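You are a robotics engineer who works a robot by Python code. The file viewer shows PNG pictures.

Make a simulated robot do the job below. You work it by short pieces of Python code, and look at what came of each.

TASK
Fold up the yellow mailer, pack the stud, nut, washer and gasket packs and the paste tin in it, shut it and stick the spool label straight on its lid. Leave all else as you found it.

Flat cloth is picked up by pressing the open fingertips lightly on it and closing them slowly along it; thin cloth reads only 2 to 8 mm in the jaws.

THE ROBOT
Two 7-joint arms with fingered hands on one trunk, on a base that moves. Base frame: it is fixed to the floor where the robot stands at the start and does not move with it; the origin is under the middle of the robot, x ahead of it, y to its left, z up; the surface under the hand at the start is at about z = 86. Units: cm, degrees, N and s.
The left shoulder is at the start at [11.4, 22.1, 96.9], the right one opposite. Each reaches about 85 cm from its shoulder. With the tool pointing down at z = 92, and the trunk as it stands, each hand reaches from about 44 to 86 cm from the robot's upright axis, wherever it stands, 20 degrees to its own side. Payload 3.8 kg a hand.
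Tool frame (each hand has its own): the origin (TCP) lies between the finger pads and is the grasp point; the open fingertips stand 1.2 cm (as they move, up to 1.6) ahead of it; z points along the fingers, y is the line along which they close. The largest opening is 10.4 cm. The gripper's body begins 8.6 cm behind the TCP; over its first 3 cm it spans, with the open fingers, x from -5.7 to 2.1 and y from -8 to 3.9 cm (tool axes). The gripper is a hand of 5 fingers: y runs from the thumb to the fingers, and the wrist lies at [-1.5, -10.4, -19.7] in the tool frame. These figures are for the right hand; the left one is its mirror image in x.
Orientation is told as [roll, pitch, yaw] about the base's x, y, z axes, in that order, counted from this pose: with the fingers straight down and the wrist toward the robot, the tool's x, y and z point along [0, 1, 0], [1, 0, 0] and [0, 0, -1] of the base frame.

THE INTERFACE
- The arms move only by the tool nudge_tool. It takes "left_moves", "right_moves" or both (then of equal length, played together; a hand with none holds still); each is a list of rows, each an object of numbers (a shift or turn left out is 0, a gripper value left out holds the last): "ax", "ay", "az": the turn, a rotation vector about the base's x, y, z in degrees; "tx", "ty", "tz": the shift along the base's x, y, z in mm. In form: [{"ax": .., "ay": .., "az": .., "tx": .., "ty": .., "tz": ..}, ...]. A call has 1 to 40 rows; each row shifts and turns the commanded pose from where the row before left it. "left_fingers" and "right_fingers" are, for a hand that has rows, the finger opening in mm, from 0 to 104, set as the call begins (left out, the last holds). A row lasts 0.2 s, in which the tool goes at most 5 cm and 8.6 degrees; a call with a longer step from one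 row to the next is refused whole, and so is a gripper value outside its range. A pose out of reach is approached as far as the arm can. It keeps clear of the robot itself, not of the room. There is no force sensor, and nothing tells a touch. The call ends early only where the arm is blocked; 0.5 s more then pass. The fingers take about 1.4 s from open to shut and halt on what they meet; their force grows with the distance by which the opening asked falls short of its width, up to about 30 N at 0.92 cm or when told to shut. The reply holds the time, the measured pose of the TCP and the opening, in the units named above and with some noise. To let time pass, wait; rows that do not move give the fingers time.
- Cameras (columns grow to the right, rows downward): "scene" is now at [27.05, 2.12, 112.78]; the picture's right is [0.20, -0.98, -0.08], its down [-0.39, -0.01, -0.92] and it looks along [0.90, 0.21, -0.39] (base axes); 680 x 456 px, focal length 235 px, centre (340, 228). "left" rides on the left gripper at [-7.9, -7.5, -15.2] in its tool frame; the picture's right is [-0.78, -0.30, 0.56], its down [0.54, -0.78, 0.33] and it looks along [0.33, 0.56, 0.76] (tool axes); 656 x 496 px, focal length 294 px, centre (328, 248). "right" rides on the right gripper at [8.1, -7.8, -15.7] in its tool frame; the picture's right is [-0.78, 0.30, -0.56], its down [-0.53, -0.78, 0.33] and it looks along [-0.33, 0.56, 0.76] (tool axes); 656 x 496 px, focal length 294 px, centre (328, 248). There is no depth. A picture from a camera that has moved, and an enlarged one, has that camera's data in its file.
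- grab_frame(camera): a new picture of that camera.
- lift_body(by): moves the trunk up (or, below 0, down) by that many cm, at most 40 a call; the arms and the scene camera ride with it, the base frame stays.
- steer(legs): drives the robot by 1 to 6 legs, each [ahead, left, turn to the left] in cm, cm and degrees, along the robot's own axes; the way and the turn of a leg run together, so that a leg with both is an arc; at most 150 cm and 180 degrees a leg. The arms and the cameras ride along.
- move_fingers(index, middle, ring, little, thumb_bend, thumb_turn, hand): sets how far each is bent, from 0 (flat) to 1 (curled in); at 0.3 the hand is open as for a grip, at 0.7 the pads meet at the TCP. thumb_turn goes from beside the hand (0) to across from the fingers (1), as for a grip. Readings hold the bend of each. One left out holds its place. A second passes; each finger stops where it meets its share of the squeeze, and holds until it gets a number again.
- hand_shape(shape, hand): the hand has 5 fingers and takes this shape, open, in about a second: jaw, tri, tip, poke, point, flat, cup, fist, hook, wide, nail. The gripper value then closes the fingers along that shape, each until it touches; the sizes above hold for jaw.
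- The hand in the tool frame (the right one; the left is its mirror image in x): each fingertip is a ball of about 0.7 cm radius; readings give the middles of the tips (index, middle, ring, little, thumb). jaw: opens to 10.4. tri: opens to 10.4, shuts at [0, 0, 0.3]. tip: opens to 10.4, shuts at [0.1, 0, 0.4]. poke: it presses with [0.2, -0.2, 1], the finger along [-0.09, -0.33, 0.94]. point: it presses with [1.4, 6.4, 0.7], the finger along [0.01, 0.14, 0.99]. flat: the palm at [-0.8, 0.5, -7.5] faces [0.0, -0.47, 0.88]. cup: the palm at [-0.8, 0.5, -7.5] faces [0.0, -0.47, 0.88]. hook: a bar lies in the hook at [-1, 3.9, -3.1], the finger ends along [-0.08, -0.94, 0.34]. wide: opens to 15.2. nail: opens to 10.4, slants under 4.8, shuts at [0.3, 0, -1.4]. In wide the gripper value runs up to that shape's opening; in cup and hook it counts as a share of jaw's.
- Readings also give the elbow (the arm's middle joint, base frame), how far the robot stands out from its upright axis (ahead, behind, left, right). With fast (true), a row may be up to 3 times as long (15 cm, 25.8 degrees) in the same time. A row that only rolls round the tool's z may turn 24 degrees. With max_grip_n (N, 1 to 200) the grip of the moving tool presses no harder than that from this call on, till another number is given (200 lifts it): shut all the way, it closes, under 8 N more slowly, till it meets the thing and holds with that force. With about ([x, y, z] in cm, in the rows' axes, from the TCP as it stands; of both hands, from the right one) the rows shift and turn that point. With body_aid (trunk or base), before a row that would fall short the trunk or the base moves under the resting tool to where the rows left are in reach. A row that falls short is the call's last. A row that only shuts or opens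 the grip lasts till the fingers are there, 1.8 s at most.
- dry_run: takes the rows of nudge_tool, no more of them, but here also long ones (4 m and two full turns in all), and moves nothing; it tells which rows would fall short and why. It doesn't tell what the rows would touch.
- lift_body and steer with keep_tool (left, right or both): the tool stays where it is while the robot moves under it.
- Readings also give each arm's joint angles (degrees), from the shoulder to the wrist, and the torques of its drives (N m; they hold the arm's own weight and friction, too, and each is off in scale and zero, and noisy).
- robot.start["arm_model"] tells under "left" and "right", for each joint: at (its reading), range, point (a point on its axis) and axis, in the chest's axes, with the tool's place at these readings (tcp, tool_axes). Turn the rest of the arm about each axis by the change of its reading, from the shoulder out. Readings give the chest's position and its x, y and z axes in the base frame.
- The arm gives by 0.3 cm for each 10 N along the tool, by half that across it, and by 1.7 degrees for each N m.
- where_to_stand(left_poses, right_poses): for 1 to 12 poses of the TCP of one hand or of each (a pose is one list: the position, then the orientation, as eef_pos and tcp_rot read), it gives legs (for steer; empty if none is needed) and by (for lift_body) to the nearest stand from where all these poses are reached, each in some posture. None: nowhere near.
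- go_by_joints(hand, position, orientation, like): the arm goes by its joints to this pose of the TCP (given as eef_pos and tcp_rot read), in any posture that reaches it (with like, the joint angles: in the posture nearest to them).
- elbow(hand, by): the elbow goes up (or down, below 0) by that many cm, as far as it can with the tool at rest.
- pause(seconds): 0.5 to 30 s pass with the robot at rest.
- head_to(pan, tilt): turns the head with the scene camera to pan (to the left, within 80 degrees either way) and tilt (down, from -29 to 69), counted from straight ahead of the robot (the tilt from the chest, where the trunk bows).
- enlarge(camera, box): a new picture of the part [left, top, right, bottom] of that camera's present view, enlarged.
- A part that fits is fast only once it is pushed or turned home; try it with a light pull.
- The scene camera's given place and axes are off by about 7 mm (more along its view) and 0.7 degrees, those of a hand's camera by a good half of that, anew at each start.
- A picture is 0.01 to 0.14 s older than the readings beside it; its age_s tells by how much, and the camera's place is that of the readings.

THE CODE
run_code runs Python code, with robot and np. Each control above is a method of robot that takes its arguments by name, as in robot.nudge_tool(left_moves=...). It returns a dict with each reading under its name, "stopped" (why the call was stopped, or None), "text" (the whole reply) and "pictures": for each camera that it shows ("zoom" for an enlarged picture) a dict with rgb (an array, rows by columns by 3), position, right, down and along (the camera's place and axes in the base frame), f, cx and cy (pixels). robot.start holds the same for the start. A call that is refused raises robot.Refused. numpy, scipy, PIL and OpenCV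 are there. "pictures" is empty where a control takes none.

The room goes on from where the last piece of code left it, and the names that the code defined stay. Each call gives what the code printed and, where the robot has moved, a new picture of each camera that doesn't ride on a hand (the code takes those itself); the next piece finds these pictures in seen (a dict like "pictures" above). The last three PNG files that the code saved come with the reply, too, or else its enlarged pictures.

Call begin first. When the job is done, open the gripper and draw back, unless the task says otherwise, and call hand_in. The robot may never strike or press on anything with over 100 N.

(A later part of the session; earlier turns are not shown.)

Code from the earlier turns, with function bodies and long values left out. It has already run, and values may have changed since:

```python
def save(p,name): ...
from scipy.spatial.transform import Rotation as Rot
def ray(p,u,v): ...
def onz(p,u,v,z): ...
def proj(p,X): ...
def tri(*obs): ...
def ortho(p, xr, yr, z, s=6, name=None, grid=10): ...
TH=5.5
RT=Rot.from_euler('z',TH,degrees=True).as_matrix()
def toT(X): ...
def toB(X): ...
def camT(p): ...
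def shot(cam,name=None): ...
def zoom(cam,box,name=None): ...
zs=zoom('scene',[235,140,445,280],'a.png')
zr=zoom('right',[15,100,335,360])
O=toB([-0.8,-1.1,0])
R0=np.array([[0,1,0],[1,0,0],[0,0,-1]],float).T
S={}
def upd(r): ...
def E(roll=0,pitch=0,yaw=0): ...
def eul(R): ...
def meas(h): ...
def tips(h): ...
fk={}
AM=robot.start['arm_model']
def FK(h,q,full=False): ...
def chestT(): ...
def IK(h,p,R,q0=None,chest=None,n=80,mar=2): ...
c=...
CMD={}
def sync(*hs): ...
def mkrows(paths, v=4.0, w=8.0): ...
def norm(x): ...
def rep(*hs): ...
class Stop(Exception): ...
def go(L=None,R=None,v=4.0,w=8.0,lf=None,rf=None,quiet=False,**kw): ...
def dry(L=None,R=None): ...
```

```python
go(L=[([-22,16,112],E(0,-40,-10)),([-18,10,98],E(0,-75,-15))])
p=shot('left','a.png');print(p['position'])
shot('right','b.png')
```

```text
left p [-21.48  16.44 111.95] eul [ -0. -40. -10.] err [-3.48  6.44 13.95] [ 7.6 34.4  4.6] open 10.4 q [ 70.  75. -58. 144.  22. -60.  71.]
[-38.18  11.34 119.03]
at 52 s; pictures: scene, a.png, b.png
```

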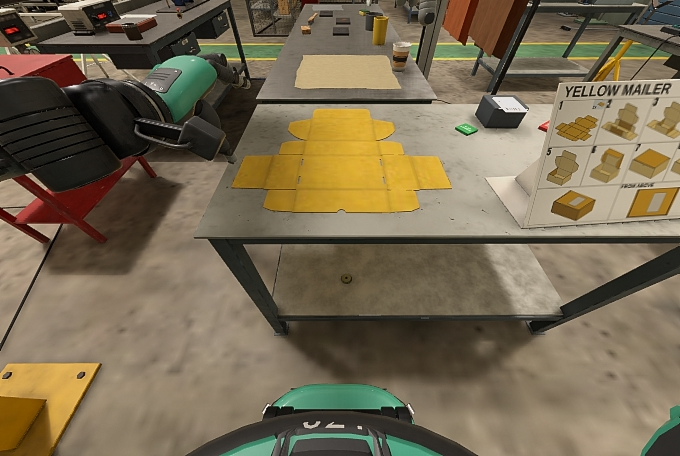

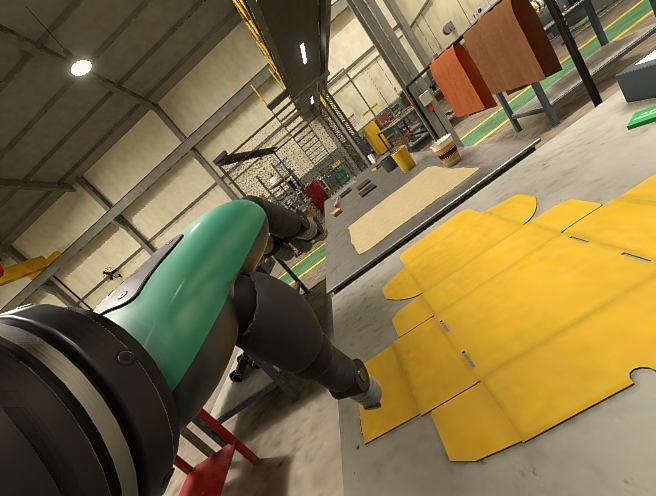

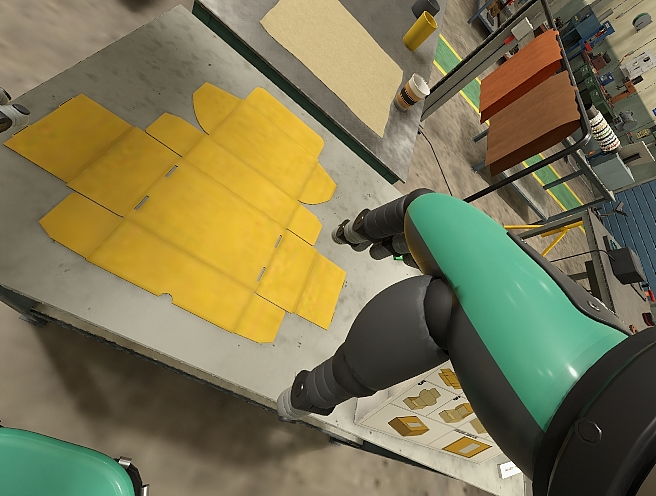

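```python
sync()
print([k for k in S])
def extra(r):
    keys=tuple(k+':' for k in r if k not in('text','pictures'))
    return [l for l in r['text'].split('\n') if l.strip() and not l.startswith(keys)]
def check(paths,v=4,w=8,verbose=True):
    rows,poses=mkrows(paths,v,w);ok=True
    for h in poses:
        q=None
        for i,(p,R) in enumerate(poses[h]):
            q,e=IK(h,p,R,q)
            if e>0.3:
                if verbose: print('IK short',h,i,len(poses[h]),p,eul(R).round(0),q.round(0),round(e,2))
                ok=False;break
    return ok
def go(L=None,R=None,v=4.0,w=8.0,lf=None,rf=None,quiet=False,force=False,**kw):
    paths={}
    if L is not None: paths['left']=norm(L)
    if R is not None: paths['right']=norm(R)
    rows,poses=mkrows(paths,v,w);N=len(next(iter(rows.values())))
    for s in range(0,N,40):
        a={h+'_moves':rows[h][s:s+40] for h in rows}
        if not force and N>1:
            d=robot.dry_run(**a)
            if 'every row is in reach' not in d['text']:
                print('DRY:',d['text']);raise Stop()
        if lf is not None and s==0:a['left_fingers']=lf
        if rf is not None and s==0:a['right_fingers']=rf
        r=upd(robot.nudge_tool(**a,**kw))
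        for h in rows: CMD[h]=poses[h][min(s+40,N)-1]
        ex=extra(r)
        if ex: print('NOTE',ex)
        bad=any(np.linalg.norm(meas(h)[0]-CMD[h][0])>2.0 for h in rows)
        if r['stopped'] or bad:
            print('STOPPED',r['stopped']);rep(*paths);sync(*paths);raise Stop()
    if not quiet: rep(*paths)
    return r
go(L=[([-10,14,106],E(0,-50,-15)),([-4,10,100],E(0,-65,-20))])
p=shot('left','a.png');print(p['position'])
```

```text
['stopped', 't', 'left_eef_pos', 'left_tcp_rot', 'left_opening', 'left_shape', 'left_bend', 'left_fingertips', 'left_joint angles', 'left_joint torques', 'left_elbow', 'right_eef_pos', 'right_tcp_rot', 'right_opening', 'right_shape', 'right_bend', 'right_fingertips', 'right_joint angles', 'right_joint torques', 'right_elbow', 'trunk travel left (down, up)', 'robot x, y, heading', 'stands out', 'chest position', 'chest axes', 'head pan, tilt', 'left hand out of reach, approached as far as the arm can', "left joints allow a turn about the tool's z of"]
left p [ -4.15   9.74 100.02] eul [ -0. -65. -20.] err [-0.15 -0.26  0.02] [0.1 0.2 0.2] open 10.4 q [ 42.  38. -51.  95. -64. -24. 112.]
[-22.93   8.07  99.78]
at 54 s; pictures: scene, a.png
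```

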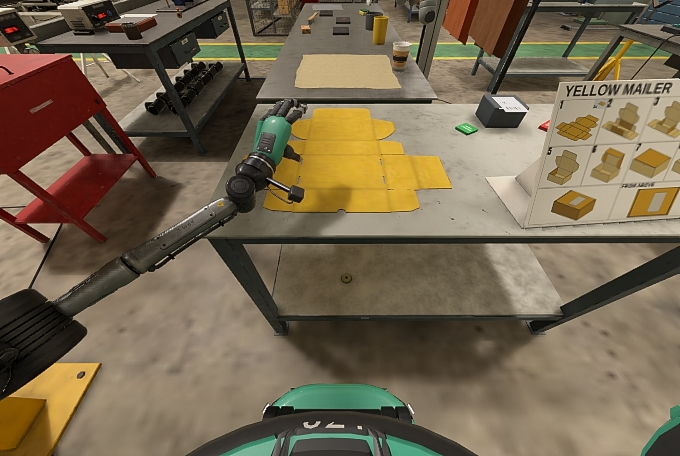

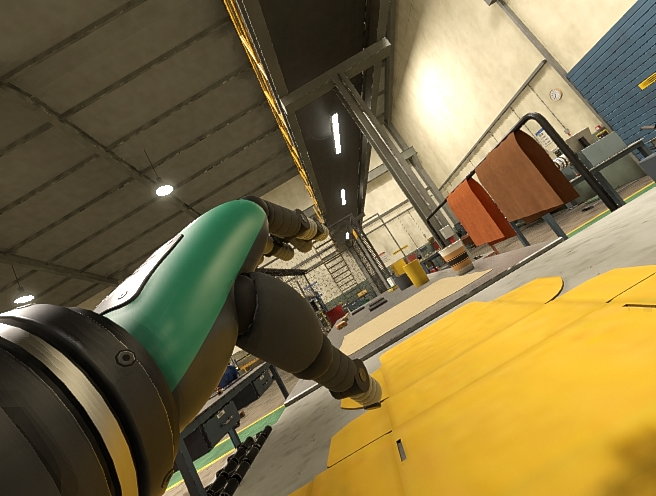

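```python
STD=set(robot.start.keys())|{'text','pictures'}
def extra(r): return [(k,r[k]) for k in r if k not in STD]
go(L=([-6,10,97],E(0,0,0)))
upd(robot.hand_shape(hand='left',shape='nail'));upd(robot.pause(seconds=1))
for o in [48,30,15]:
    r=go(L=(None,None),lf=o,quiet=True);upd(robot.pause(seconds=0.7));print(o,S['left_opening'],S['left_bend'],S['left_fingertips'][0],S['left_fingertips'][4])
go(R=([-12,-18,104],E(0,-10,45)))
p=shot('right','a.png')
c=proj(p,meas('left')[0]);print(c)
zoom('right',[max(0,c[0]-80),max(0,c[1]-80),max(0,c[0]-80)+160,max(0,c[1]-80)+120],'b.png')
```

```text
NOTE [("left joints allow a turn about the tool's z of", [90.0, -80.0])]
left p [-6.16  9.76 96.85] eul [0. 0. 0.] err [-0.16 -0.24 -0.15] [-0.   0.1  0. ] open 10.4 q [ 81.  28. -71.  80.  47. -75.  50.]
NOTE [("left joints allow a turn about the tool's z of", [90.0, -80.0])]
48 4.77 [0.6, 0.93, 0.95, 0.96, 0.38, 1.0] [-0.11, 3.02, -1.38] [-0.14, -3.21, -1.42]
NOTE [("left joints allow a turn about the tool's z of", [90.0, -80.0])]
30 2.93 [0.7, 0.93, 0.95, 0.96, 0.5, 1.0] [-0.24, 2.19, -1.34] [-0.17, -2.29, -1.52]
NOTE [("left joints allow a turn about the tool's z of", [90.0, -80.0])]
15 1.53 [0.73, 0.93, 0.95, 0.96, 0.5, 1.0] [-0.28, 1.52, -1.42] [-0.19, -1.69, -1.5]
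DRY: right hand would fall short: row 6, 7 (row 6: joint 7 at its end (1 is at the shoulder); short by 1.1 cm and 2.0 degrees; another posture of the arm reaches the last pose; with body_aid the robot looks for a place from which the rows are in reach)
right fingertips at the last pose, as now bent (base frame): [[57.1, 54.4, 104.5], [58.7, 53.7, 104.6], [60.0, 52.7, 104.9], [60.8, 51.2, 106.9], [50.5, 45.4, 102.8]]
Traceback (most recent call last):
  File "code14", line 8, in <module>
    go(R=([-12,-18,104],E(0,-10,45)))
    ~~^^^^^^^^^^^^^^^^^^^^^^^^^^^^^^^
  File "code13", line 27, in go
    print('DRY:',d['text']);raise Stop()
                            ^^^^^^^^^^^^
Stop
at 65 s; pictures: scene
```

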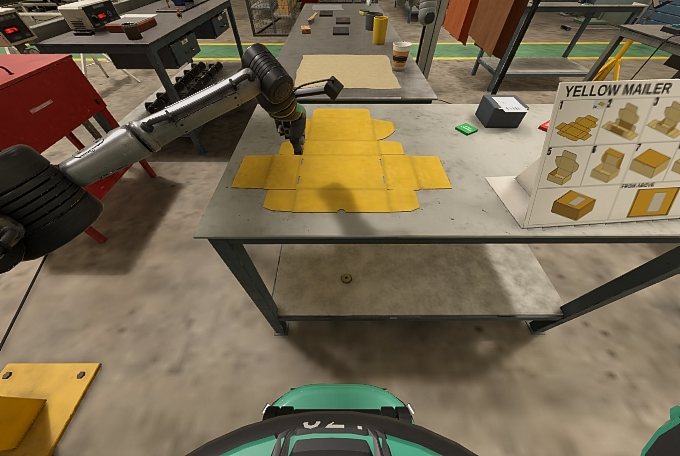

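```python
def extra(r): return [(k,r[k]) for k in r if k not in STD and 'joints allow a turn' not in k]
def gbj(h,p,R,like=None):
    kw={} if like is None else dict(like=[float(x) for x in like])
    r=upd(robot.go_by_joints(hand=h,position=[float(x) for x in toB(p)],orientation=[float(x) for x in eul(RT@R)],**kw))
    CMD[h]=(np.array(p,float),R);print(extra(r),r['stopped']);rep(h)
print(IK('right',[-18,-18,118],E(),[81,28,-71,80,47,-75,50]))
gbj('right',[-18,-18,120],E(),[90,40,-60,90,70,-95,45])
```

```text
(array([ 95.58,  47.46, -56.02, 104.06,  67.22, -99.87,  47.27]), 0.0022459362173629636)
[] None
right p [-18.04 -18.   119.87] eul [-0. -0.  0.] err [-0.04 -0.   -0.13] [-0.2 -0.1  0.1] open 10.29 q [  99.   46.  -57.  102.   69. -101.   46.]
at 70 s; pictures: scene
```

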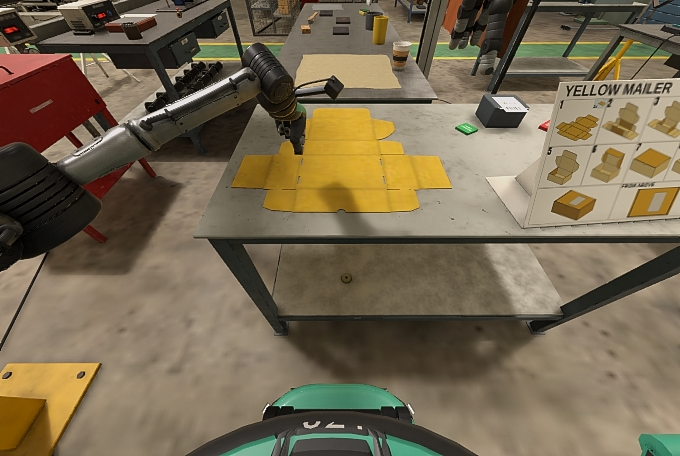

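```python
go(L=(None,None),lf=40)
go(R=([-4,-12,100],E(0,-10,65)))
p=shot('right','a.png')
def zat(cam,X,half=60,name=None,p=None):
    p=p or shot(cam);H,W=p['rgb'].shape[:2]
    c=proj(p,X);hh=half*H/W
    l=int(np.clip(c[0]-half,0,W-2*half));t=int(np.clip(c[1]-hh,0,H-2*hh))
    return zoom(cam,[l,t,l+2*half,t+2*hh],name)
zat('right',meas('left')[0]+[0,0,4],110,'b.png',p)
zat('right',[-17,8,86],70,'c.png',p);
```

```text
left p [-6.13  9.64 96.85] eul [-0.  0.  0.] err [-0.13 -0.36 -0.15] [-0.1  0.1  0.2] open 3.87 q [ 82.  28. -72.  80.  47. -75.  51.]
right p [ -3.89 -12.07  99.81] eul [ -0. -10.  65.] err [ 0.11 -0.07 -0.19] [-0.2 -0.1 -0. ] open 10.29 q [ 78.  26. -52.  53.  93. -70. -50.]
at 73 s; pictures: scene, a.png, b.png, c.png
```

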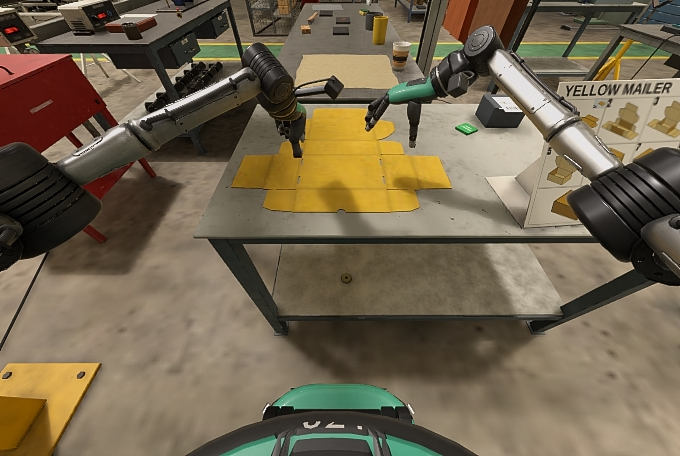

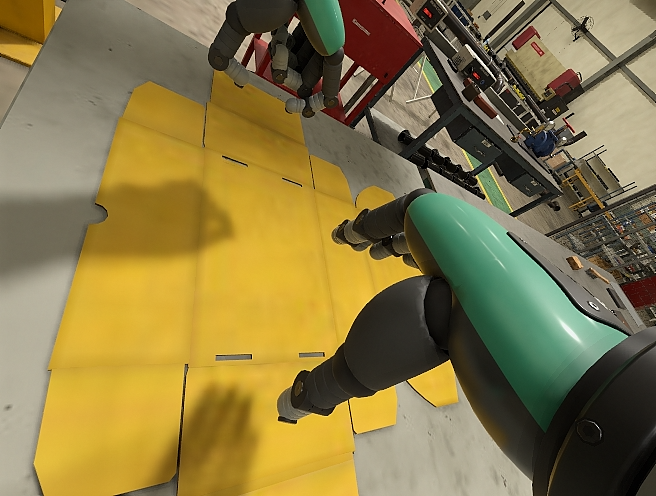

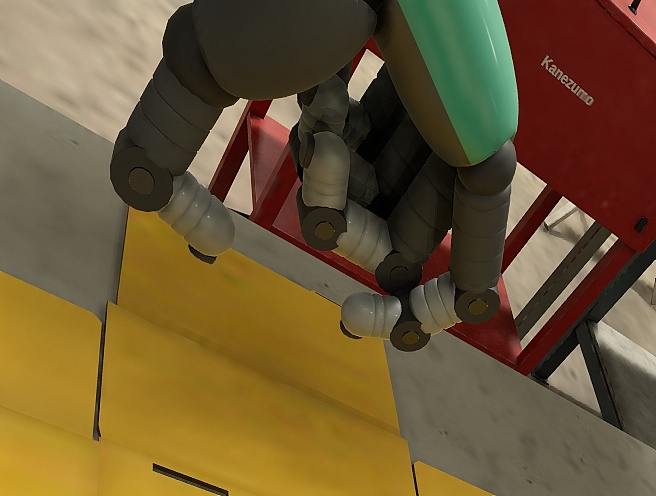

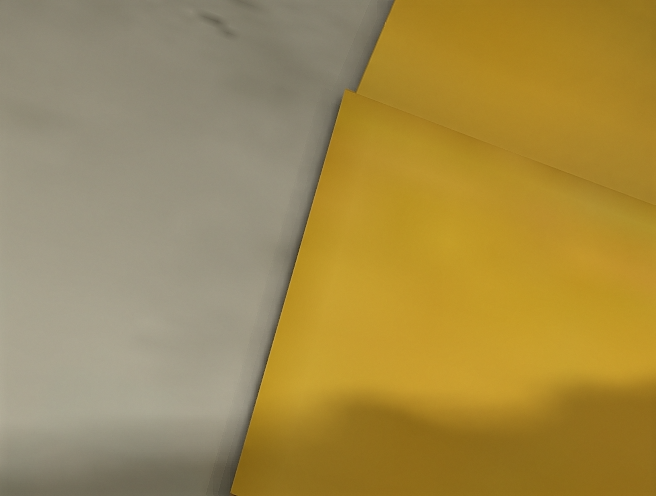

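```python
import time;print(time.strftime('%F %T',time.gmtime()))
go(L=([-18,8,97],E(0,0,0)))
go(R=([3,-8,90],E(0,0,80)),rf=70)
upd(robot.pause(seconds=0.7));sync()
def probe(h,d,step=0.2,n=15,thr=0.15,verbose=True):
    d=np.array(d,float);d/=np.linalg.norm(d);K='L' if h=='left' else 'R'
    e0=(meas(h)[0]-CMD[h][0])@d
    for i in range(n):
        go(**{K:(CMD[h][0]+d*step,None)},quiet=True)
        e=(meas(h)[0]-CMD[h][0])@d-e0
        if verbose:print(CMD[h][0],meas(h)[0],round(e,2),'tips z',tips(h)[:,2],np.array(S[h+'_joint torques']))
        if e<-thr:return True
    return False
go(R=([3,-8,88.4],None))
probe('right',[0,0,-1],0.2,10,0.2)
```

```text
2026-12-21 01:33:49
left p [-18.09   7.92  96.73] eul [-0. -0.  0.] err [-0.09 -0.08 -0.27] [-0.1 -0.1  0.3] open 4.01 q [ 76.  38. -72. 111.  43. -86.  67.]
DRY: right hand would fall short: row 2, 3, 4 (row 2: the arm is stretched; short by 1.7 cm and 2.0 degrees; the last pose is in reach with the trunk moved by -25.0 cm; with body_aid the robot looks for a place from which the rows are in reach)
right fingertips at the last pose, as now bent (base frame): [[67.9, 66.5, 89.6], [69.6, 66.9, 89.6], [71.2, 66.9, 89.9], [72.8, 66.5, 91.9], [67.6, 55.2, 89.8]]
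Traceback (most recent call last):
  File "code17", line 4, in <module>
    go(R=([3,-8,90],E(0,0,80)),rf=70)
    ~~^^^^^^^^^^^^^^^^^^^^^^^^^^^^^^^
  File "code13", line 27, in go
    print('DRY:',d['text']);raise Stop()
                            ^^^^^^^^^^^^
Stop
at 74 s; pictures: scene
```

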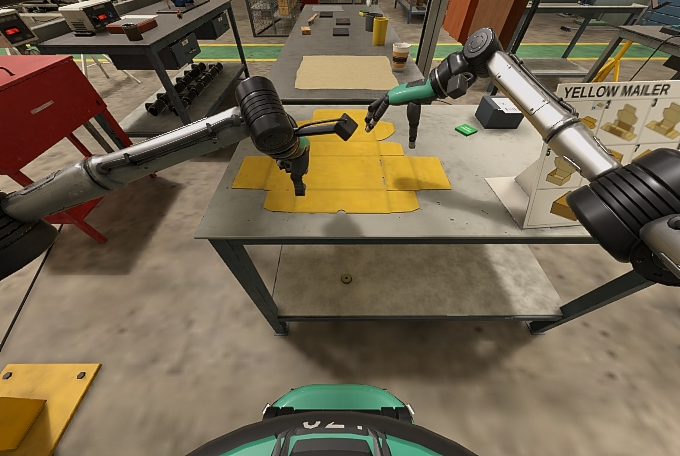

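```python
go(L=([-22,14,106],E(0,0,0)),R=([-12,-14,106],E(0,0,60)))
upd(robot.steer(legs=[[12,0,0]]));print(S['stopped'],S['robot x, y, heading'])
upd(robot.lift_body(by=-3));sync();rep();print(chestT())
robot.head_to(pan=0,tilt=42)
def probe(h,d,step=0.2,n=15,thr=0.15,verbose=True):
    d=np.array(d,float);d/=np.linalg.norm(d);K='L' if h=='left' else 'R'
    e0=(meas(h)[0]-CMD[h][0])@d
    for i in range(n):
        go(**{K:(CMD[h][0]+d*step,None)},quiet=True)
        e=(meas(h)[0]-CMD[h][0])@d-e0
        if verbose:print(CMD[h][0],meas(h)[0],round(e,2),'tips z',tips(h)[:,2],np.array(S[h+'_joint torques']))
        if e<-thr:return True
    return False
go(L=([-18,8,97],E(0,0,0)))
go(R=([3,-8,90],E(0,0,80)),rf=70)
upd(robot.pause(seconds=0.7));sync()
go(R=([3,-8,88.4],None))
probe('right',[0,0,-1],0.2,10,0.2)
```

```text
left p [-22.14  13.57 106.13] eul [-0.  0.  0.] err [-0.14 -0.43  0.13] [-0.   0.1  0.1] open 4.01 q [ 83.  50. -63. 121.  58. -94.  63.]
right p [-12.17 -14.02 105.97] eul [-0.  0. 60.] err [-0.17 -0.02 -0.03] [-0.2  0.  -0.1] open 10.29 q [ 81.  40. -55.  81.  89. -79. -24.]
None [5.82, 63.75, 5.6]
left p [-10.31  13.57 103.17] eul [-0.  0.  0.] err [0. 0. 0.] [0. 0. 0.] open 4.01 q [  67.   41.  -42.  123.   47. -106.   55.]
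right p [ -0.36 -13.91 103.12] eul [ 0. -0. 60.] err [0. 0. 0.] [0. 0. 0.] open 10.29 q [ 71.  32. -35.  84.  76. -90. -24.]
(array([-57.76,   0.27, 115.75]), array([[ 0.99, -0.  ,  0.13],
       [ 0.  ,  1.  ,  0.  ],
       [-0.13,  0.  ,  0.99]]))
left p [-17.82   8.14  96.97] eul [-0.  0.  0.] err [ 0.18  0.14 -0.03] [-0.   0.1  0.1] open 4.01 q [  65.   40.  -57.  137.   41. -108.   73.]
right p [ 2.99 -7.88 89.82] eul [ 0.  1. 80.] err [-0.01  0.12 -0.18] [-0.5  0.3  0.3] open 7.23 q [ 70.  18. -42.  59.  76. -83. -55.]
right p [ 3.16 -8.26 88.36] eul [ 0.  0. 80.] err [ 0.16 -0.26 -0.04] [0. 0. 0.] open 7.11 q [ 68.  18. -42.  58.  76. -82. -56.]
[ 3.  -8.  88.2] [ 3.29 -8.15 88.08] 0.08 tips z [87.6  87.66 88.05 89.37 87.79] [17.9   0.14  5.42  5.86  0.65  0.4   0.15]
[ 3. -8. 88.] [ 3.31 -8.13 87.98] -0.02 tips z [87.5  87.56 87.95 89.27 87.69] [17.87  0.23  5.34  5.94  0.64  0.38  0.16]
[ 3.  -8.  87.8] [ 3.27 -8.27 87.68] 0.08 tips z [87.19 87.24 87.63 88.95 87.41] [17.76  0.24  5.39  5.81  0.64  0.44  0.14]
[ 3.  -8.  87.6] [ 3.27 -8.08 87.42] 0.14 tips z [86.94 87.   87.4  88.72 87.13] [16.82  0.46  5.18  5.49  0.5   0.31  0.12]
[ 3.  -8.  87.4] [ 3.28 -8.05 87.39] -0.03 tips z [86.91 86.98 87.38 88.7  87.1 ] [15.47  0.37  4.42  4.49  0.29  0.22  0.12]
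[ 3.  -8.  87.2] [ 3.23 -8.22 87.43] -0.27 tips z [86.98 87.04 87.45 88.77 87.1 ] [13.72  1.17  3.32  3.64 -0.12 -0.04  0.1 ]
at 87 s; pictures: scene
```

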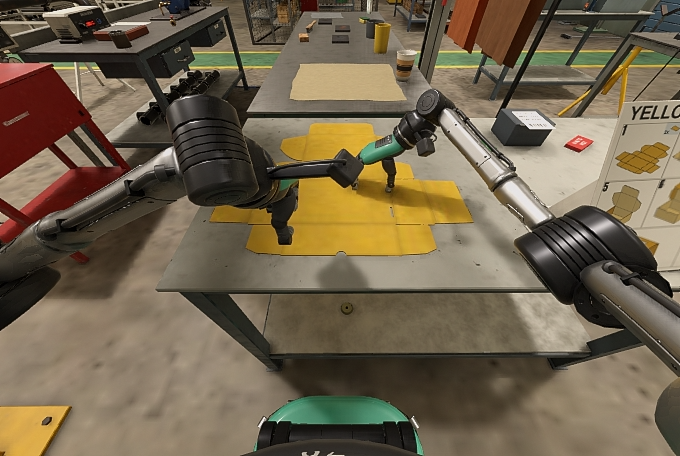

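```python
def tau(h): return np.array(S[h+'_joint torques'])
def force(h,t0,pt=None):
    c,C=chestT();f,Rf,pts,axs=FK(h,S[h+'_joint angles'],True)
    if pt is not None: f=C.T@(np.asarray(pt)-c)
    J=np.cross(axs,f-pts)/100
    W=np.array([1,1,1,1.5,3,3,3])
    F=np.linalg.lstsq(J*W[:,None],-(tau(h)-t0)*W,rcond=None)[0]
    return C@F   # force of the world on the hand
def probe(h,d,step=0.15,n=15,thr=3.0,verbose=True):
    d=np.array(d,float);d/=np.linalg.norm(d);K='L' if h=='left' else 'R'
    t0=tau(h)
    for i in range(n):
        go(**{K:(CMD[h][0]+d*step,None)},quiet=True)
        F=force(h,t0)
        if verbose:print(CMD[h][0],meas(h)[0],'F',F.round(1),'tipz',tips(h)[[0,1,4],2])
        if -F@d>thr:return True
    return False
go(L=([-16.5,6,90],E(0,-8,0)),lf=47)
go(L=([-16.5,6,87.2],None))
print(tips('left'))
probe('left',[0,0,-1],0.15,14,2.0)
print(tips('left'))
zat('right',[-17,6,87],70,'a.png');zat('left',[-17,6,87],90,'b.png');
```

```text
left p [-16.56   6.03  89.9 ] eul [ 0. -8. -0.] err [-0.06  0.03 -0.1 ] [ 0.3 -0.  -0.1] open 4.79 q [ 59.  40. -70. 135.  19. -98.  77.]
left p [-16.49   5.92  87.27] eul [ 0. -8. -0.] err [ 0.01 -0.08  0.07] [ 0.3 -0.  -0.2] open 4.76 q [ 57.  41. -73. 133.  15. -94.  78.]
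[[-13.63   5.84  89.06]
 [-17.61   6.88  91.85]
 [-17.93   8.43  92.59]
 [-18.19   9.45  93.27]
 [-19.79   5.82  88.17]]
[-16.5    6.    87.05] [-16.36   5.75  87.01] F [-0.1  0.1 -0.1] tipz [88.81 91.59 87.91]
[-16.5   6.   86.9] [-16.44   5.9   86.91] F [-0.1 -0.3  0. ] tipz [88.71 91.49 87.81]
[-16.5    6.    86.75] [-16.45   5.78  86.66] F [ 0.8 -0.7 -0.8] tipz [88.46 91.24 87.56]
[-16.5   6.   86.6] [-16.47   5.76  86.56] F [ 0.7 -0.4 -0.9] tipz [88.36 91.14 87.46]
[-16.5    6.    86.45] [-16.41   5.89  86.4 ] F [ 0.3 -0.3 -0.4] tipz [88.2  90.98 87.3 ]
[-16.5   6.   86.3] [-16.45   5.83  86.17] F [ 1.2 -0.8 -1.2] tipz [87.97 90.75 87.07]
[-16.5    6.    86.15] [-16.46   5.86  86.12] F [ 0.4 -0.3 -0.3] tipz [87.92 90.7  87.02]
[-16.5   6.   86. ] [-16.57   5.91  85.95] F [ 0.2 -0.3 -0.2] tipz [87.75 90.53 86.85]
[-16.5    6.    85.85] [-16.47   5.8   85.76] F [ 0.5 -0.7  1.2] tipz [87.56 90.34 86.66]
[-16.5   6.   85.7] [-16.51   5.79  85.74] F [-0.5 -0.2  4.1] tipz [87.54 90.32 86.86]
[[-13.65   5.72  87.54]
 [-17.64   6.76  90.32]
 [-17.96   8.31  91.05]
 [-18.21   9.34  91.73]
 [-19.82   5.74  86.86]]
at 95 s; pictures: scene, a.png, b.png
```

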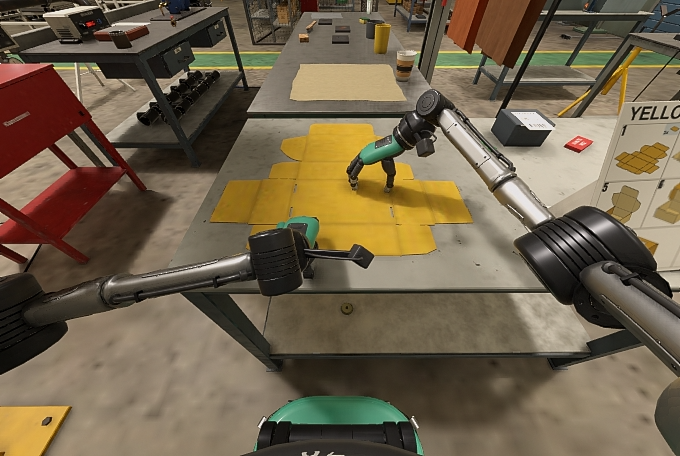

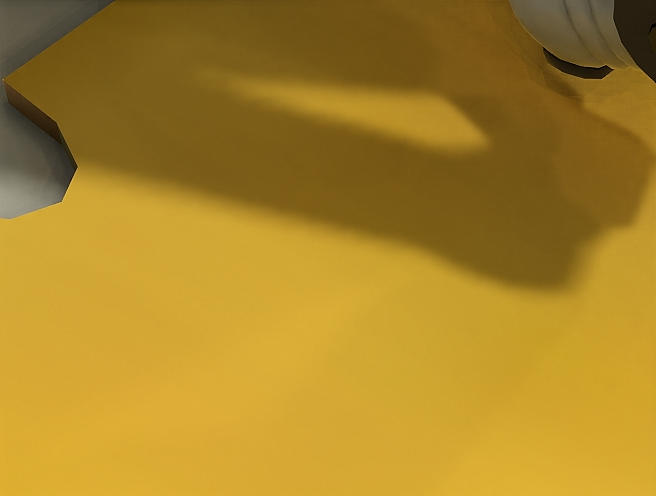

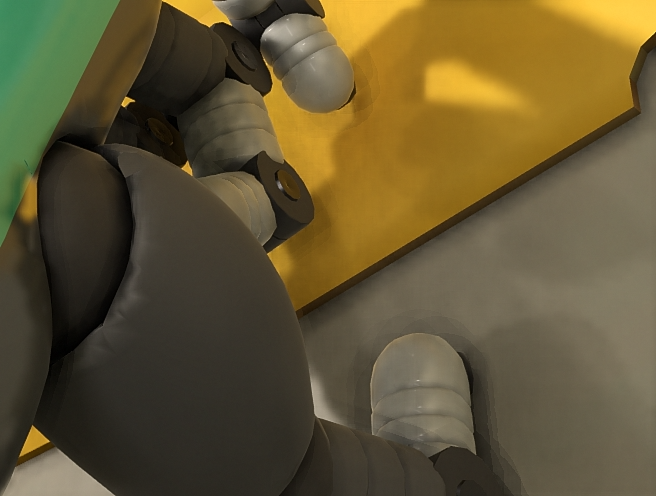

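```python
go(L=([-16.5,6,85.78],None),quiet=True)
t0=tau('left')
for x in [-15.5,-15,-14.6,-14.2,-13.8]:
    go(L=([x,6,85.78],None),quiet=True);print(meas('left')[0],force('left',t0).round(1),tips('left')[4])
zat('left',[-16,6,87],90,'b.png');shot('right','a.png');
```

```text
[-15.67   5.79  85.78] [-1.1  0.7  0.5] [-18.95   5.74  86.73]
[-15.21   5.83  85.81] [-1.1  0.7  0.1] [-18.5    5.78  86.76]
[-14.69   5.84  85.8 ] [-1.2  1.   0.2] [-17.98   5.79  86.74]
[-14.3    5.87  85.8 ] [-3.7  0.9  0.9] [-17.64   5.78  86.76]
[-14.06   5.78  85.83] [-5.1  1.2  1. ] [-17.4    5.69  86.8 ]
at 99 s; pictures: scene, b.png, a.png
```

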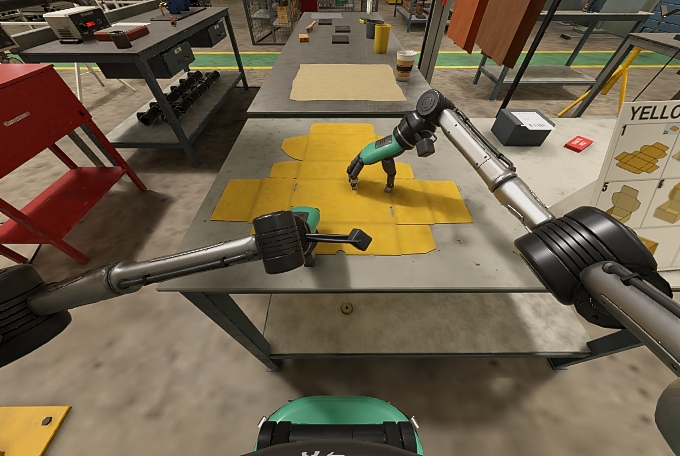

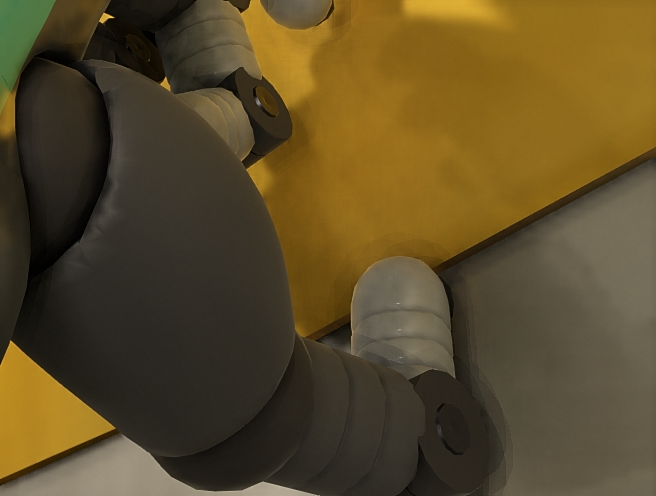

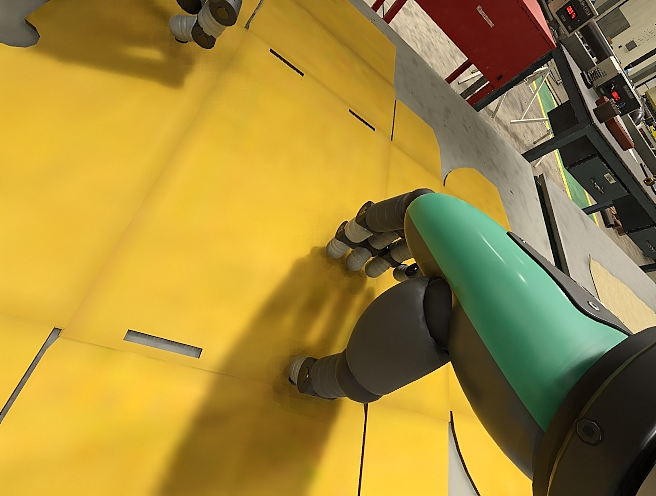

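```python
for dx,dz in [(0.0,0.3),(0.05,0.7),(0.15,1.2),(0.3,1.8)]:
    go(L=([-13.8+dx,6,85.78+dz],None),quiet=True);print(meas('left')[0],force('left',t0).round(1),tips('left')[4])
zat('left',[-16,6,88],110,'b.png');
```

```text
[-13.88   5.92  85.9 ] [-2.2  0.9 -3.5] [-17.22   5.84  86.86]
[-13.91   5.95  86.22] [-1.9  0.8 -4.7] [-17.14   5.88  87.2 ]
[-13.62   5.77  86.83] [ 1.2 -0.2 -3.5] [-16.86   5.68  87.9 ]
[-13.52   5.82  87.55] [-0.2  0.5 -2.7] [-16.77   5.73  88.63]
at 102 s; pictures: scene, b.png
```

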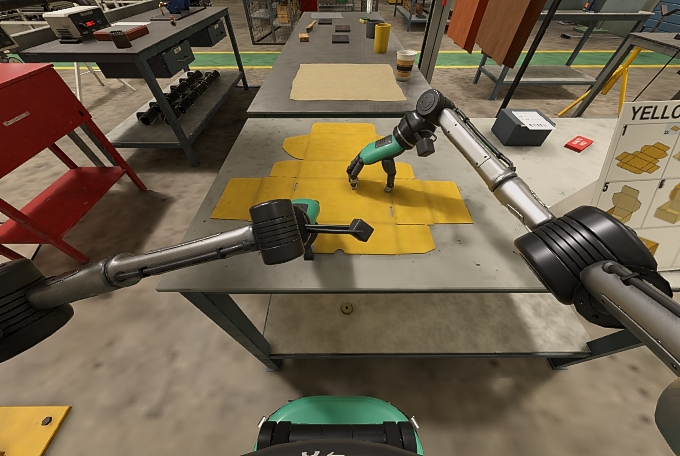

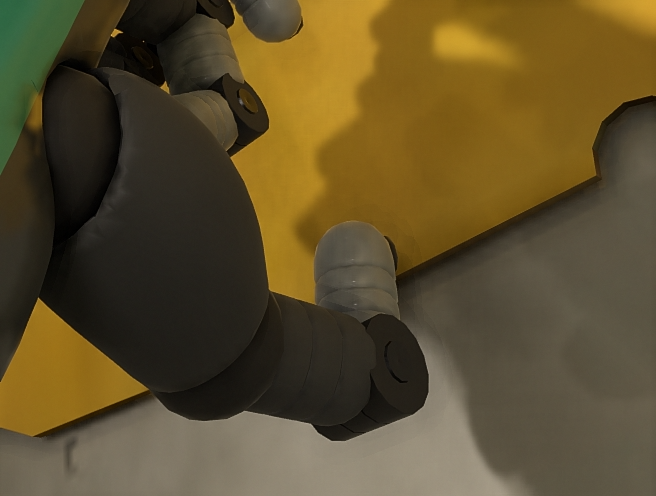

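```python
go(L=([-17,6,89],E(0,0,0)))
pl=zoom('left',[250,150,656,457])
im=ortho(pl,(-22,-8),(-8,10),86.3,40,'a.png',1)
go(R=([3,-8,92],None),quiet=True)
go(L=([-10,6,92],E(0,0,0)),quiet=True)
go(R=([-2,-8,93],E(0,-35,85)))
p=shot('right');print(p['position'])
z=zat('right',meas('left')[0]+[0,0,1.5],75,'b.png',p)
print(proj(z,tips('left')[[0,4]]),proj(z,tips('left')[[0,4]]+[0,0,-0.7]),proj(z,tips('left')[[0,4]]+[0.7,0,0]))
```

```text
left p [-17.06   5.85  88.79] eul [ 0. -0.  0.] err [-0.06 -0.15 -0.21] [ 0.1 -0.1  0. ] open 4.69 q [ 59.  39. -67. 132.  28. -99.  75.]
right p [-1.65 -8.19 92.85] eul [ -0. -35.  85.] err [ 0.35 -0.19 -0.15] [-0.  -0.3 -0.3] open 7.04 q [ 49.  25. -21.  73. 101. -79. -70.]
[-11.47 -22.88 101.28]
[[447.82 339.43]
 [197.88 156.96]] [[430.15 363.59]
 [180.47 185.  ]] [[473.91 357.55]
 [229.33 178.9 ]]
at 106 s; pictures: scene, a.png, b.png
```

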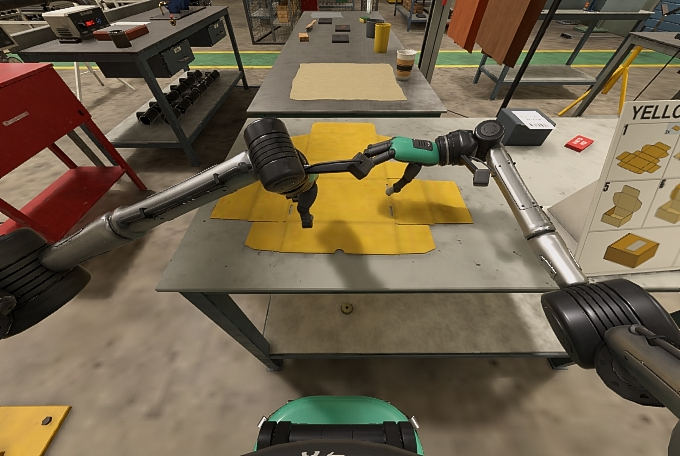

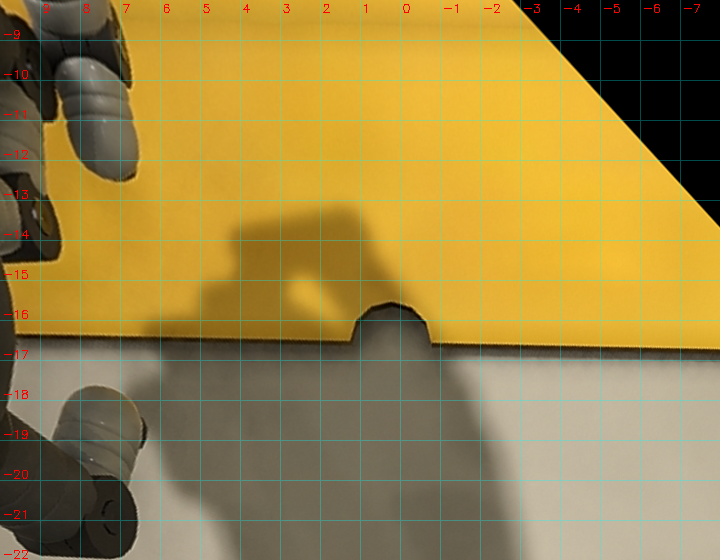

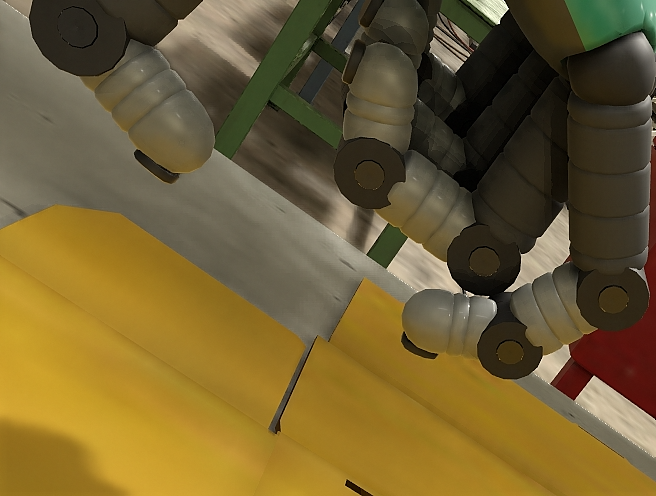

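```python
go(L=([-17,6,90],E(0,0,0)),R=([1,-1,91],E(0,0,75)),quiet=True)
go(R=([1,-1,87.9],None),quiet=True)
probe('right',[0,0,-1],0.2,10,14)
go(L=([-15.5,5,86.0],None),quiet=True)
probe('left',[0,0,-1],0.1,14,2.0)
z0=CMD['left'][0][2]
t0=tau('left')
for x in [-14.5,-14.1,-13.8,-13.5,-13.2]:
    go(L=([x,5,z0],None),quiet=True);F=force('left',t0);print(meas('left')[0],F.round(1),tips('left')[[0,4]].ravel())
    if F[0]<-7:break
zat('left',[-16,5,87],90,'b.png');
```

```text
[ 1.  -1.  87.7] [ 1.22 -1.19 87.64] F [0.7 0.3 0.3] tipz [87.25 87.29 87.31]
[ 1.  -1.  87.5] [ 1.21 -1.31 87.4 ] F [-0.4  0.2  2. ] tipz [87.01 87.05 87.07]
[ 1.  -1.  87.3] [ 1.22 -1.29 87.38] F [-0.2 -0.   5. ] tipz [87.   86.95 87.03]
[ 1.  -1.  87.1] [ 1.27 -1.2  87.51] F [ 0.1 -0.   8. ] tipz [87.15 87.09 87.18]
[ 1.  -1.  86.9] [ 1.29 -1.2  87.5 ] F [ 0.6  0.2 11.3] tipz [87.13 87.08 87.18]
[ 1.  -1.  86.7] [ 1.3  -1.17 87.49] F [ 0.1 -1.  14.9] tipz [87.13 87.09 87.15]
[-15.5   5.   85.9] [-15.52   5.02  85.78] F [ 0.7 -0.5 -0.4] tipz [87.15 90.47 87.31]
[-15.5   5.   85.8] [-15.58   5.02  85.73] F [-0.1  0.4  0.9] tipz [87.1  90.42 87.25]
[-15.5   5.   85.7] [-15.58   5.    85.69] F [0.5 0.2 0.8] tipz [87.06 90.38 87.22]
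[-15.5   5.   85.6] [-15.6    4.85  85.62] F [0.4 0.1 0.5] tipz [86.99 90.31 87.14]
[-15.5   5.   85.5] [-15.59   4.84  85.63] F [0.4 0.3 3.1] tipz [87.02 90.32 87.14]
[-14.67   4.79  85.54] [-1.6  0.1  0.4] [-11.71   4.66  87.03 -17.73   4.69  87.05]
[-14.33   4.73  85.67] [-1.9 -0.4  1.1] [-11.36   4.67  87.06 -17.4    4.64  87.17]
[-13.95   4.8   85.69] [-3.4 -0.6  3. ] [-10.98   4.75  87.08 -17.02   4.71  87.19]
[-13.8    4.84  85.75] [-5.7  0.1  3.3] [-10.71   4.74  87.13 -17.14   4.74  87.19]
[-13.55   4.85  85.74] [-8.   0.5  2.8] [-10.39   4.69  87.18 -16.88   4.75  87.18]
at 119 s; pictures: scene, b.png
```

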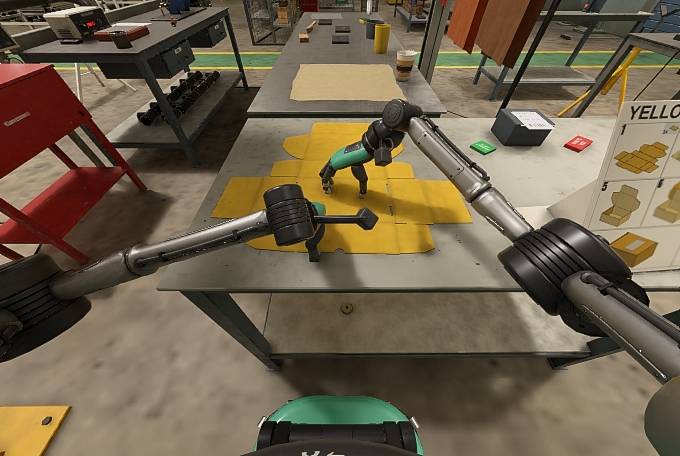

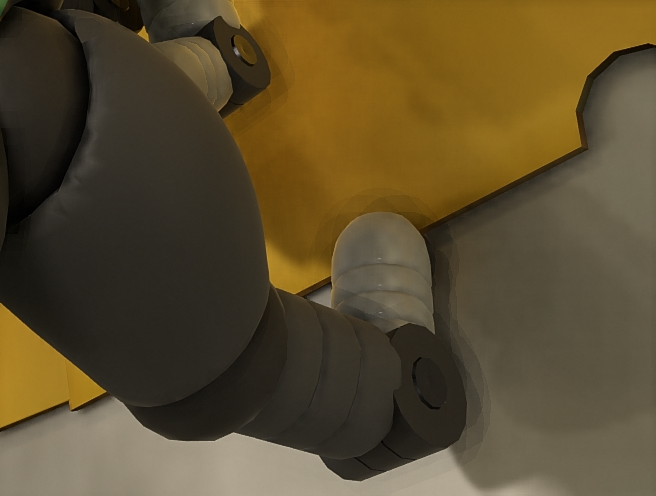

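```python
go(L=[([-14.5,5,86.5],None),([-16,5,86.2],E(0,-8,0))],quiet=True)
probe('left',[0,0,-1],0.1,14,2.0)
z0=CMD['left'][0][2]
t0=tau('left')
for x in [-14.5,-14.1,-13.8,-13.5,-13.2,-12.9]:
    go(L=([x,5,z0],None),quiet=True);F=force('left',t0);print(meas('left')[0],F.round(1),tips('left')[[0,4]].ravel())
    if F[0]<-7:break
zat('left',[-16,5,87],90,'a.png');
p0=CMD['left'][0]
path=[(p0+[9.0*(1-np.cos(np.radians(a)))+0.01*a,0,9.0*np.sin(np.radians(a))],None) for a in (3,7,12,17)]
go(L=path);print(force('left',t0),tips('left')[4])
zat('left',[-16,5,89],120,'b.png');
```

```text
[-16.    5.   86.1] [-15.96   4.79  85.95] F [-0.3  0.2  0.8] tipz [87.77 90.53 86.84]
[-16.   5.  86.] [-16.01   4.75  85.79] F [-0.1  0.   0.4] tipz [87.61 90.37 86.68]
[-16.    5.   85.9] [-15.96   4.92  85.74] F [-1.4  0.5  4.3] tipz [87.55 90.32 86.79]
[-14.48   4.86  85.73] [-0.  -0.7 -2.5] [-11.63   4.74  87.53 -17.81   4.77  86.79]
[-14.     4.96  85.77] [ 0.2 -0.1 -2.6] [-11.15   4.84  87.58 -17.33   4.86  86.82]
[-13.73   4.92  85.77] [ 0.1 -0.3 -1.9] [-10.88   4.8   87.58 -17.08   4.77  86.72]
[-13.55   4.91  85.86] [-1.   0.5 -2.9] [-10.7    4.79  87.67 -16.91   4.88  86.85]
[-13.49   4.98  85.78] [-5.1  0.6 -2.6] [-10.65   4.85  87.59 -16.94   4.88  86.74]
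[-13.21   4.98  85.78] [-5.1  0.4 -3.2] [-10.36   4.85  87.59 -16.45   4.8   86.75]
left p [-12.45   4.96  88.33] eul [ 0. -8. -0.] err [-0.11 -0.04 -0.2 ] [ 0.1 -0.1 -0.1] open 4.52 q [ 60.  37. -71. 126.  19. -92.  75.]
[ 0.92 -0.38 -4.98] [-15.62   4.86  89.43]
at 127 s; pictures: scene, a.png, b.png
```

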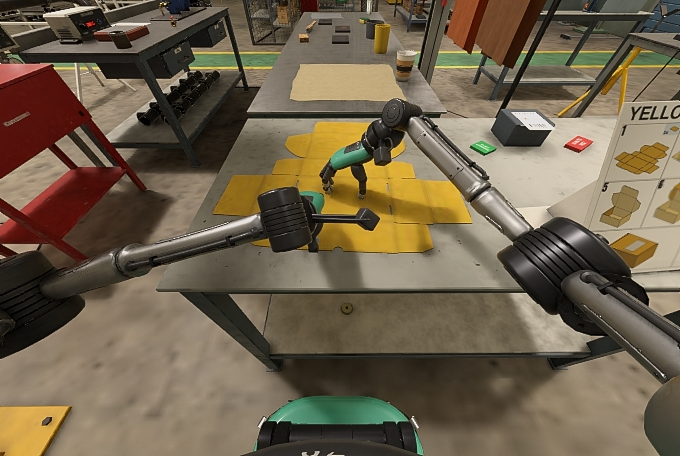

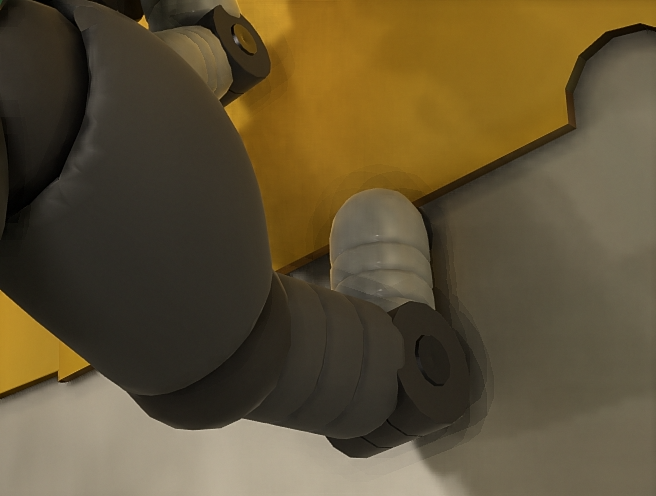

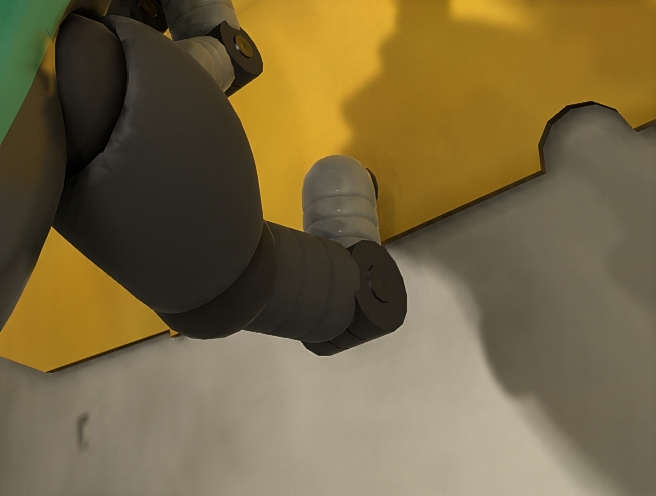

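```python
go(L=([-12,8,97],E(0,0,0)),R=([1,-1,96],None),quiet=True)
go(L=([-8,28,104],E(0,0,-50)),R=([-8,-25,104],E(0,0,50)),quiet=True)
upd(robot.hand_shape(hand='left',shape='jaw'))
upd(robot.steer(legs=[[-8,0,0]]));sync();print(S['robot x, y, heading'],chestT()[0])
robot.head_to(pan=0,tilt=35)
zs=zoom('scene',[200,105,480,293],'a.png')
ortho(zs,(-30,46),(-36,36),86.3,10,'b.png',5);
```

```text
[-2.0, 62.54, 5.3] [-65.44   0.45 115.58]
at 135 s; pictures: scene, a.png, b.png
```

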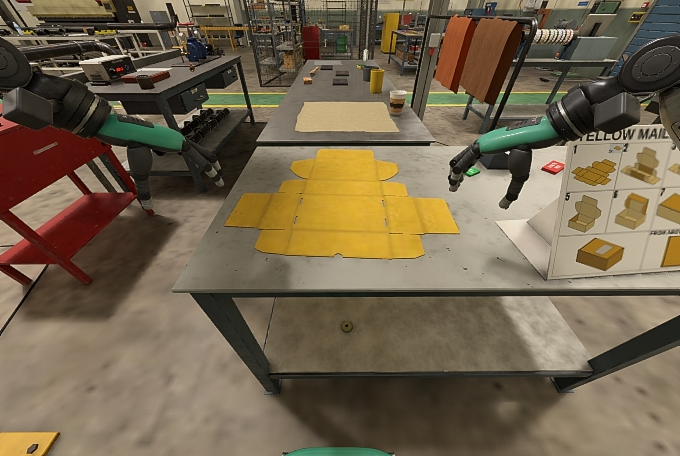

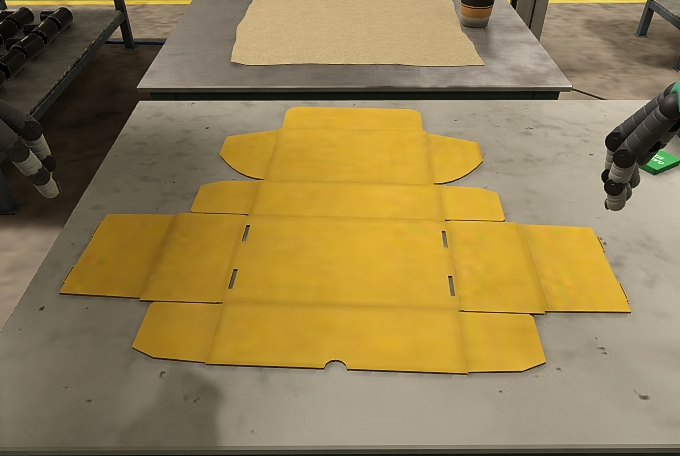

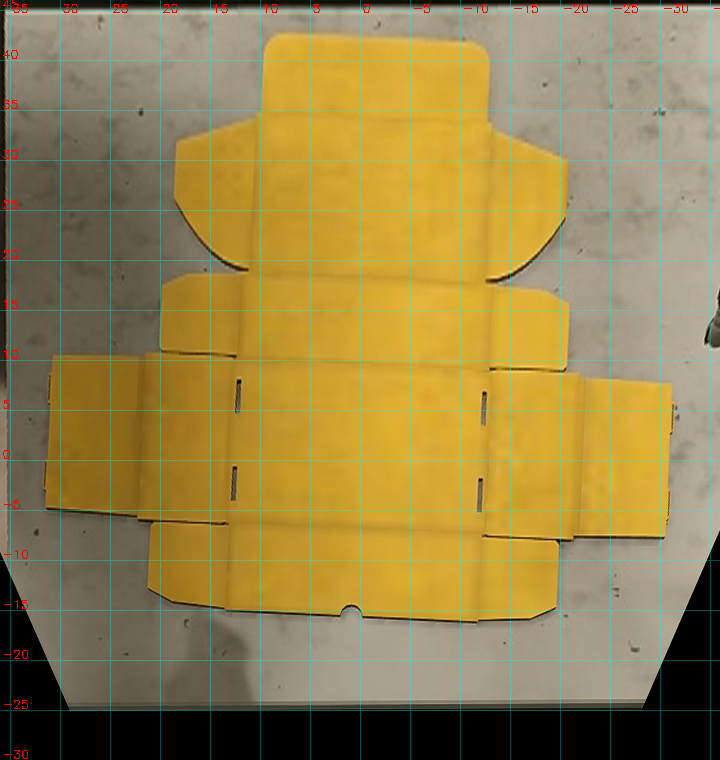

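```python
def Rz(a): return Rot.from_euler('z',a,degrees=True).as_matrix()
def Ry(a): return Rot.from_euler('y',a,degrees=True).as_matrix()
def Rx(a): return Rot.from_euler('x',a,degrees=True).as_matrix()
def press2(F=6,step=0.15,n=15):
    t0={h:tau(h) for h in('left','right')};done=set()
    for i in range(n):
        a={k:(CMD[h][0]+[0,0,0 if h in done else -step],None) for k,h in(('L','left'),('R','right'))}
        go(**a,quiet=True)
        f={h:force(h,t0[h]) for h in t0}
        done={h for h in f if f[h][2]>F}|done
        if len(done)==2:break
    print({h:f[h].round(1) for h in f},CMD['left'][0],CMD['right'][0])
def slide2(c0,c1,da,v=1.5):
    c0=np.array([*c0,0.]);c1=np.array([*c1,0.]);n=max(1,int(abs(da)/10)+1);a={}
    for k,h in(('L','left'),('R','right')):
        p,R=CMD[h];a[k]=[(c0+(c1-c0)*s+Rz(da*s)@(p-c0),Rz(da*s)@R) for s in np.arange(1,n+1)/n]
    go(**a,v=v,w=4)
go(L=([0,13,92],E(0,0,-50)),R=([-1,-13,92],E(0,0,50)),lf=50,rf=50)
go(L=([0,13,88],None),R=([-1,-13,88],None),quiet=True)
press2(6)
slide2([1.3,0.15],[-11,0],2.7)
zs=zoom('scene',[190,120,490,340],'a.png')
ortho(zs,(-36,40),(-36,36),86.3,10,'b.png',5);
```

```text
left p [-0.22 13.23 92.07] eul [  0.   0. -50.] err [-0.22  0.23  0.07] [ 0.1 -0.2  0.3] open 5.01 q [ 74.  27. -51.  63.  74. -69. -26.]
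right p [ -1.06 -13.26  92.1 ] eul [ 0.  0. 50.] err [-0.06 -0.26  0.1 ] [-0.2  0.1  0.1] open 4.95 q [ 68.  24. -39.  66.  65. -76. -27.]
{'left': array([-1.6,  1.6,  9. ]), 'right': array([-0. , -0.4,  7.3])} [ 0.  13.  86.8] [ -1.   -13.    86.95]
left p [-12.9   12.72  87.54] eul [  0.  -0. -47.] err [ 0.   -0.06  0.74] [-0.1 -0.2  0. ] open 5.04 q [ 57.  47. -52. 103.  67. -63.  -3.]
right p [-12.64 -13.39  87.48] eul [-0. -0. 53.] err [ 0.04 -0.14  0.53] [-0.1 -0.4  0.2] open 5.05 q [ 47.  40. -36. 100.  65. -72. -17.]
at 149 s; pictures: scene, a.png, b.png
```

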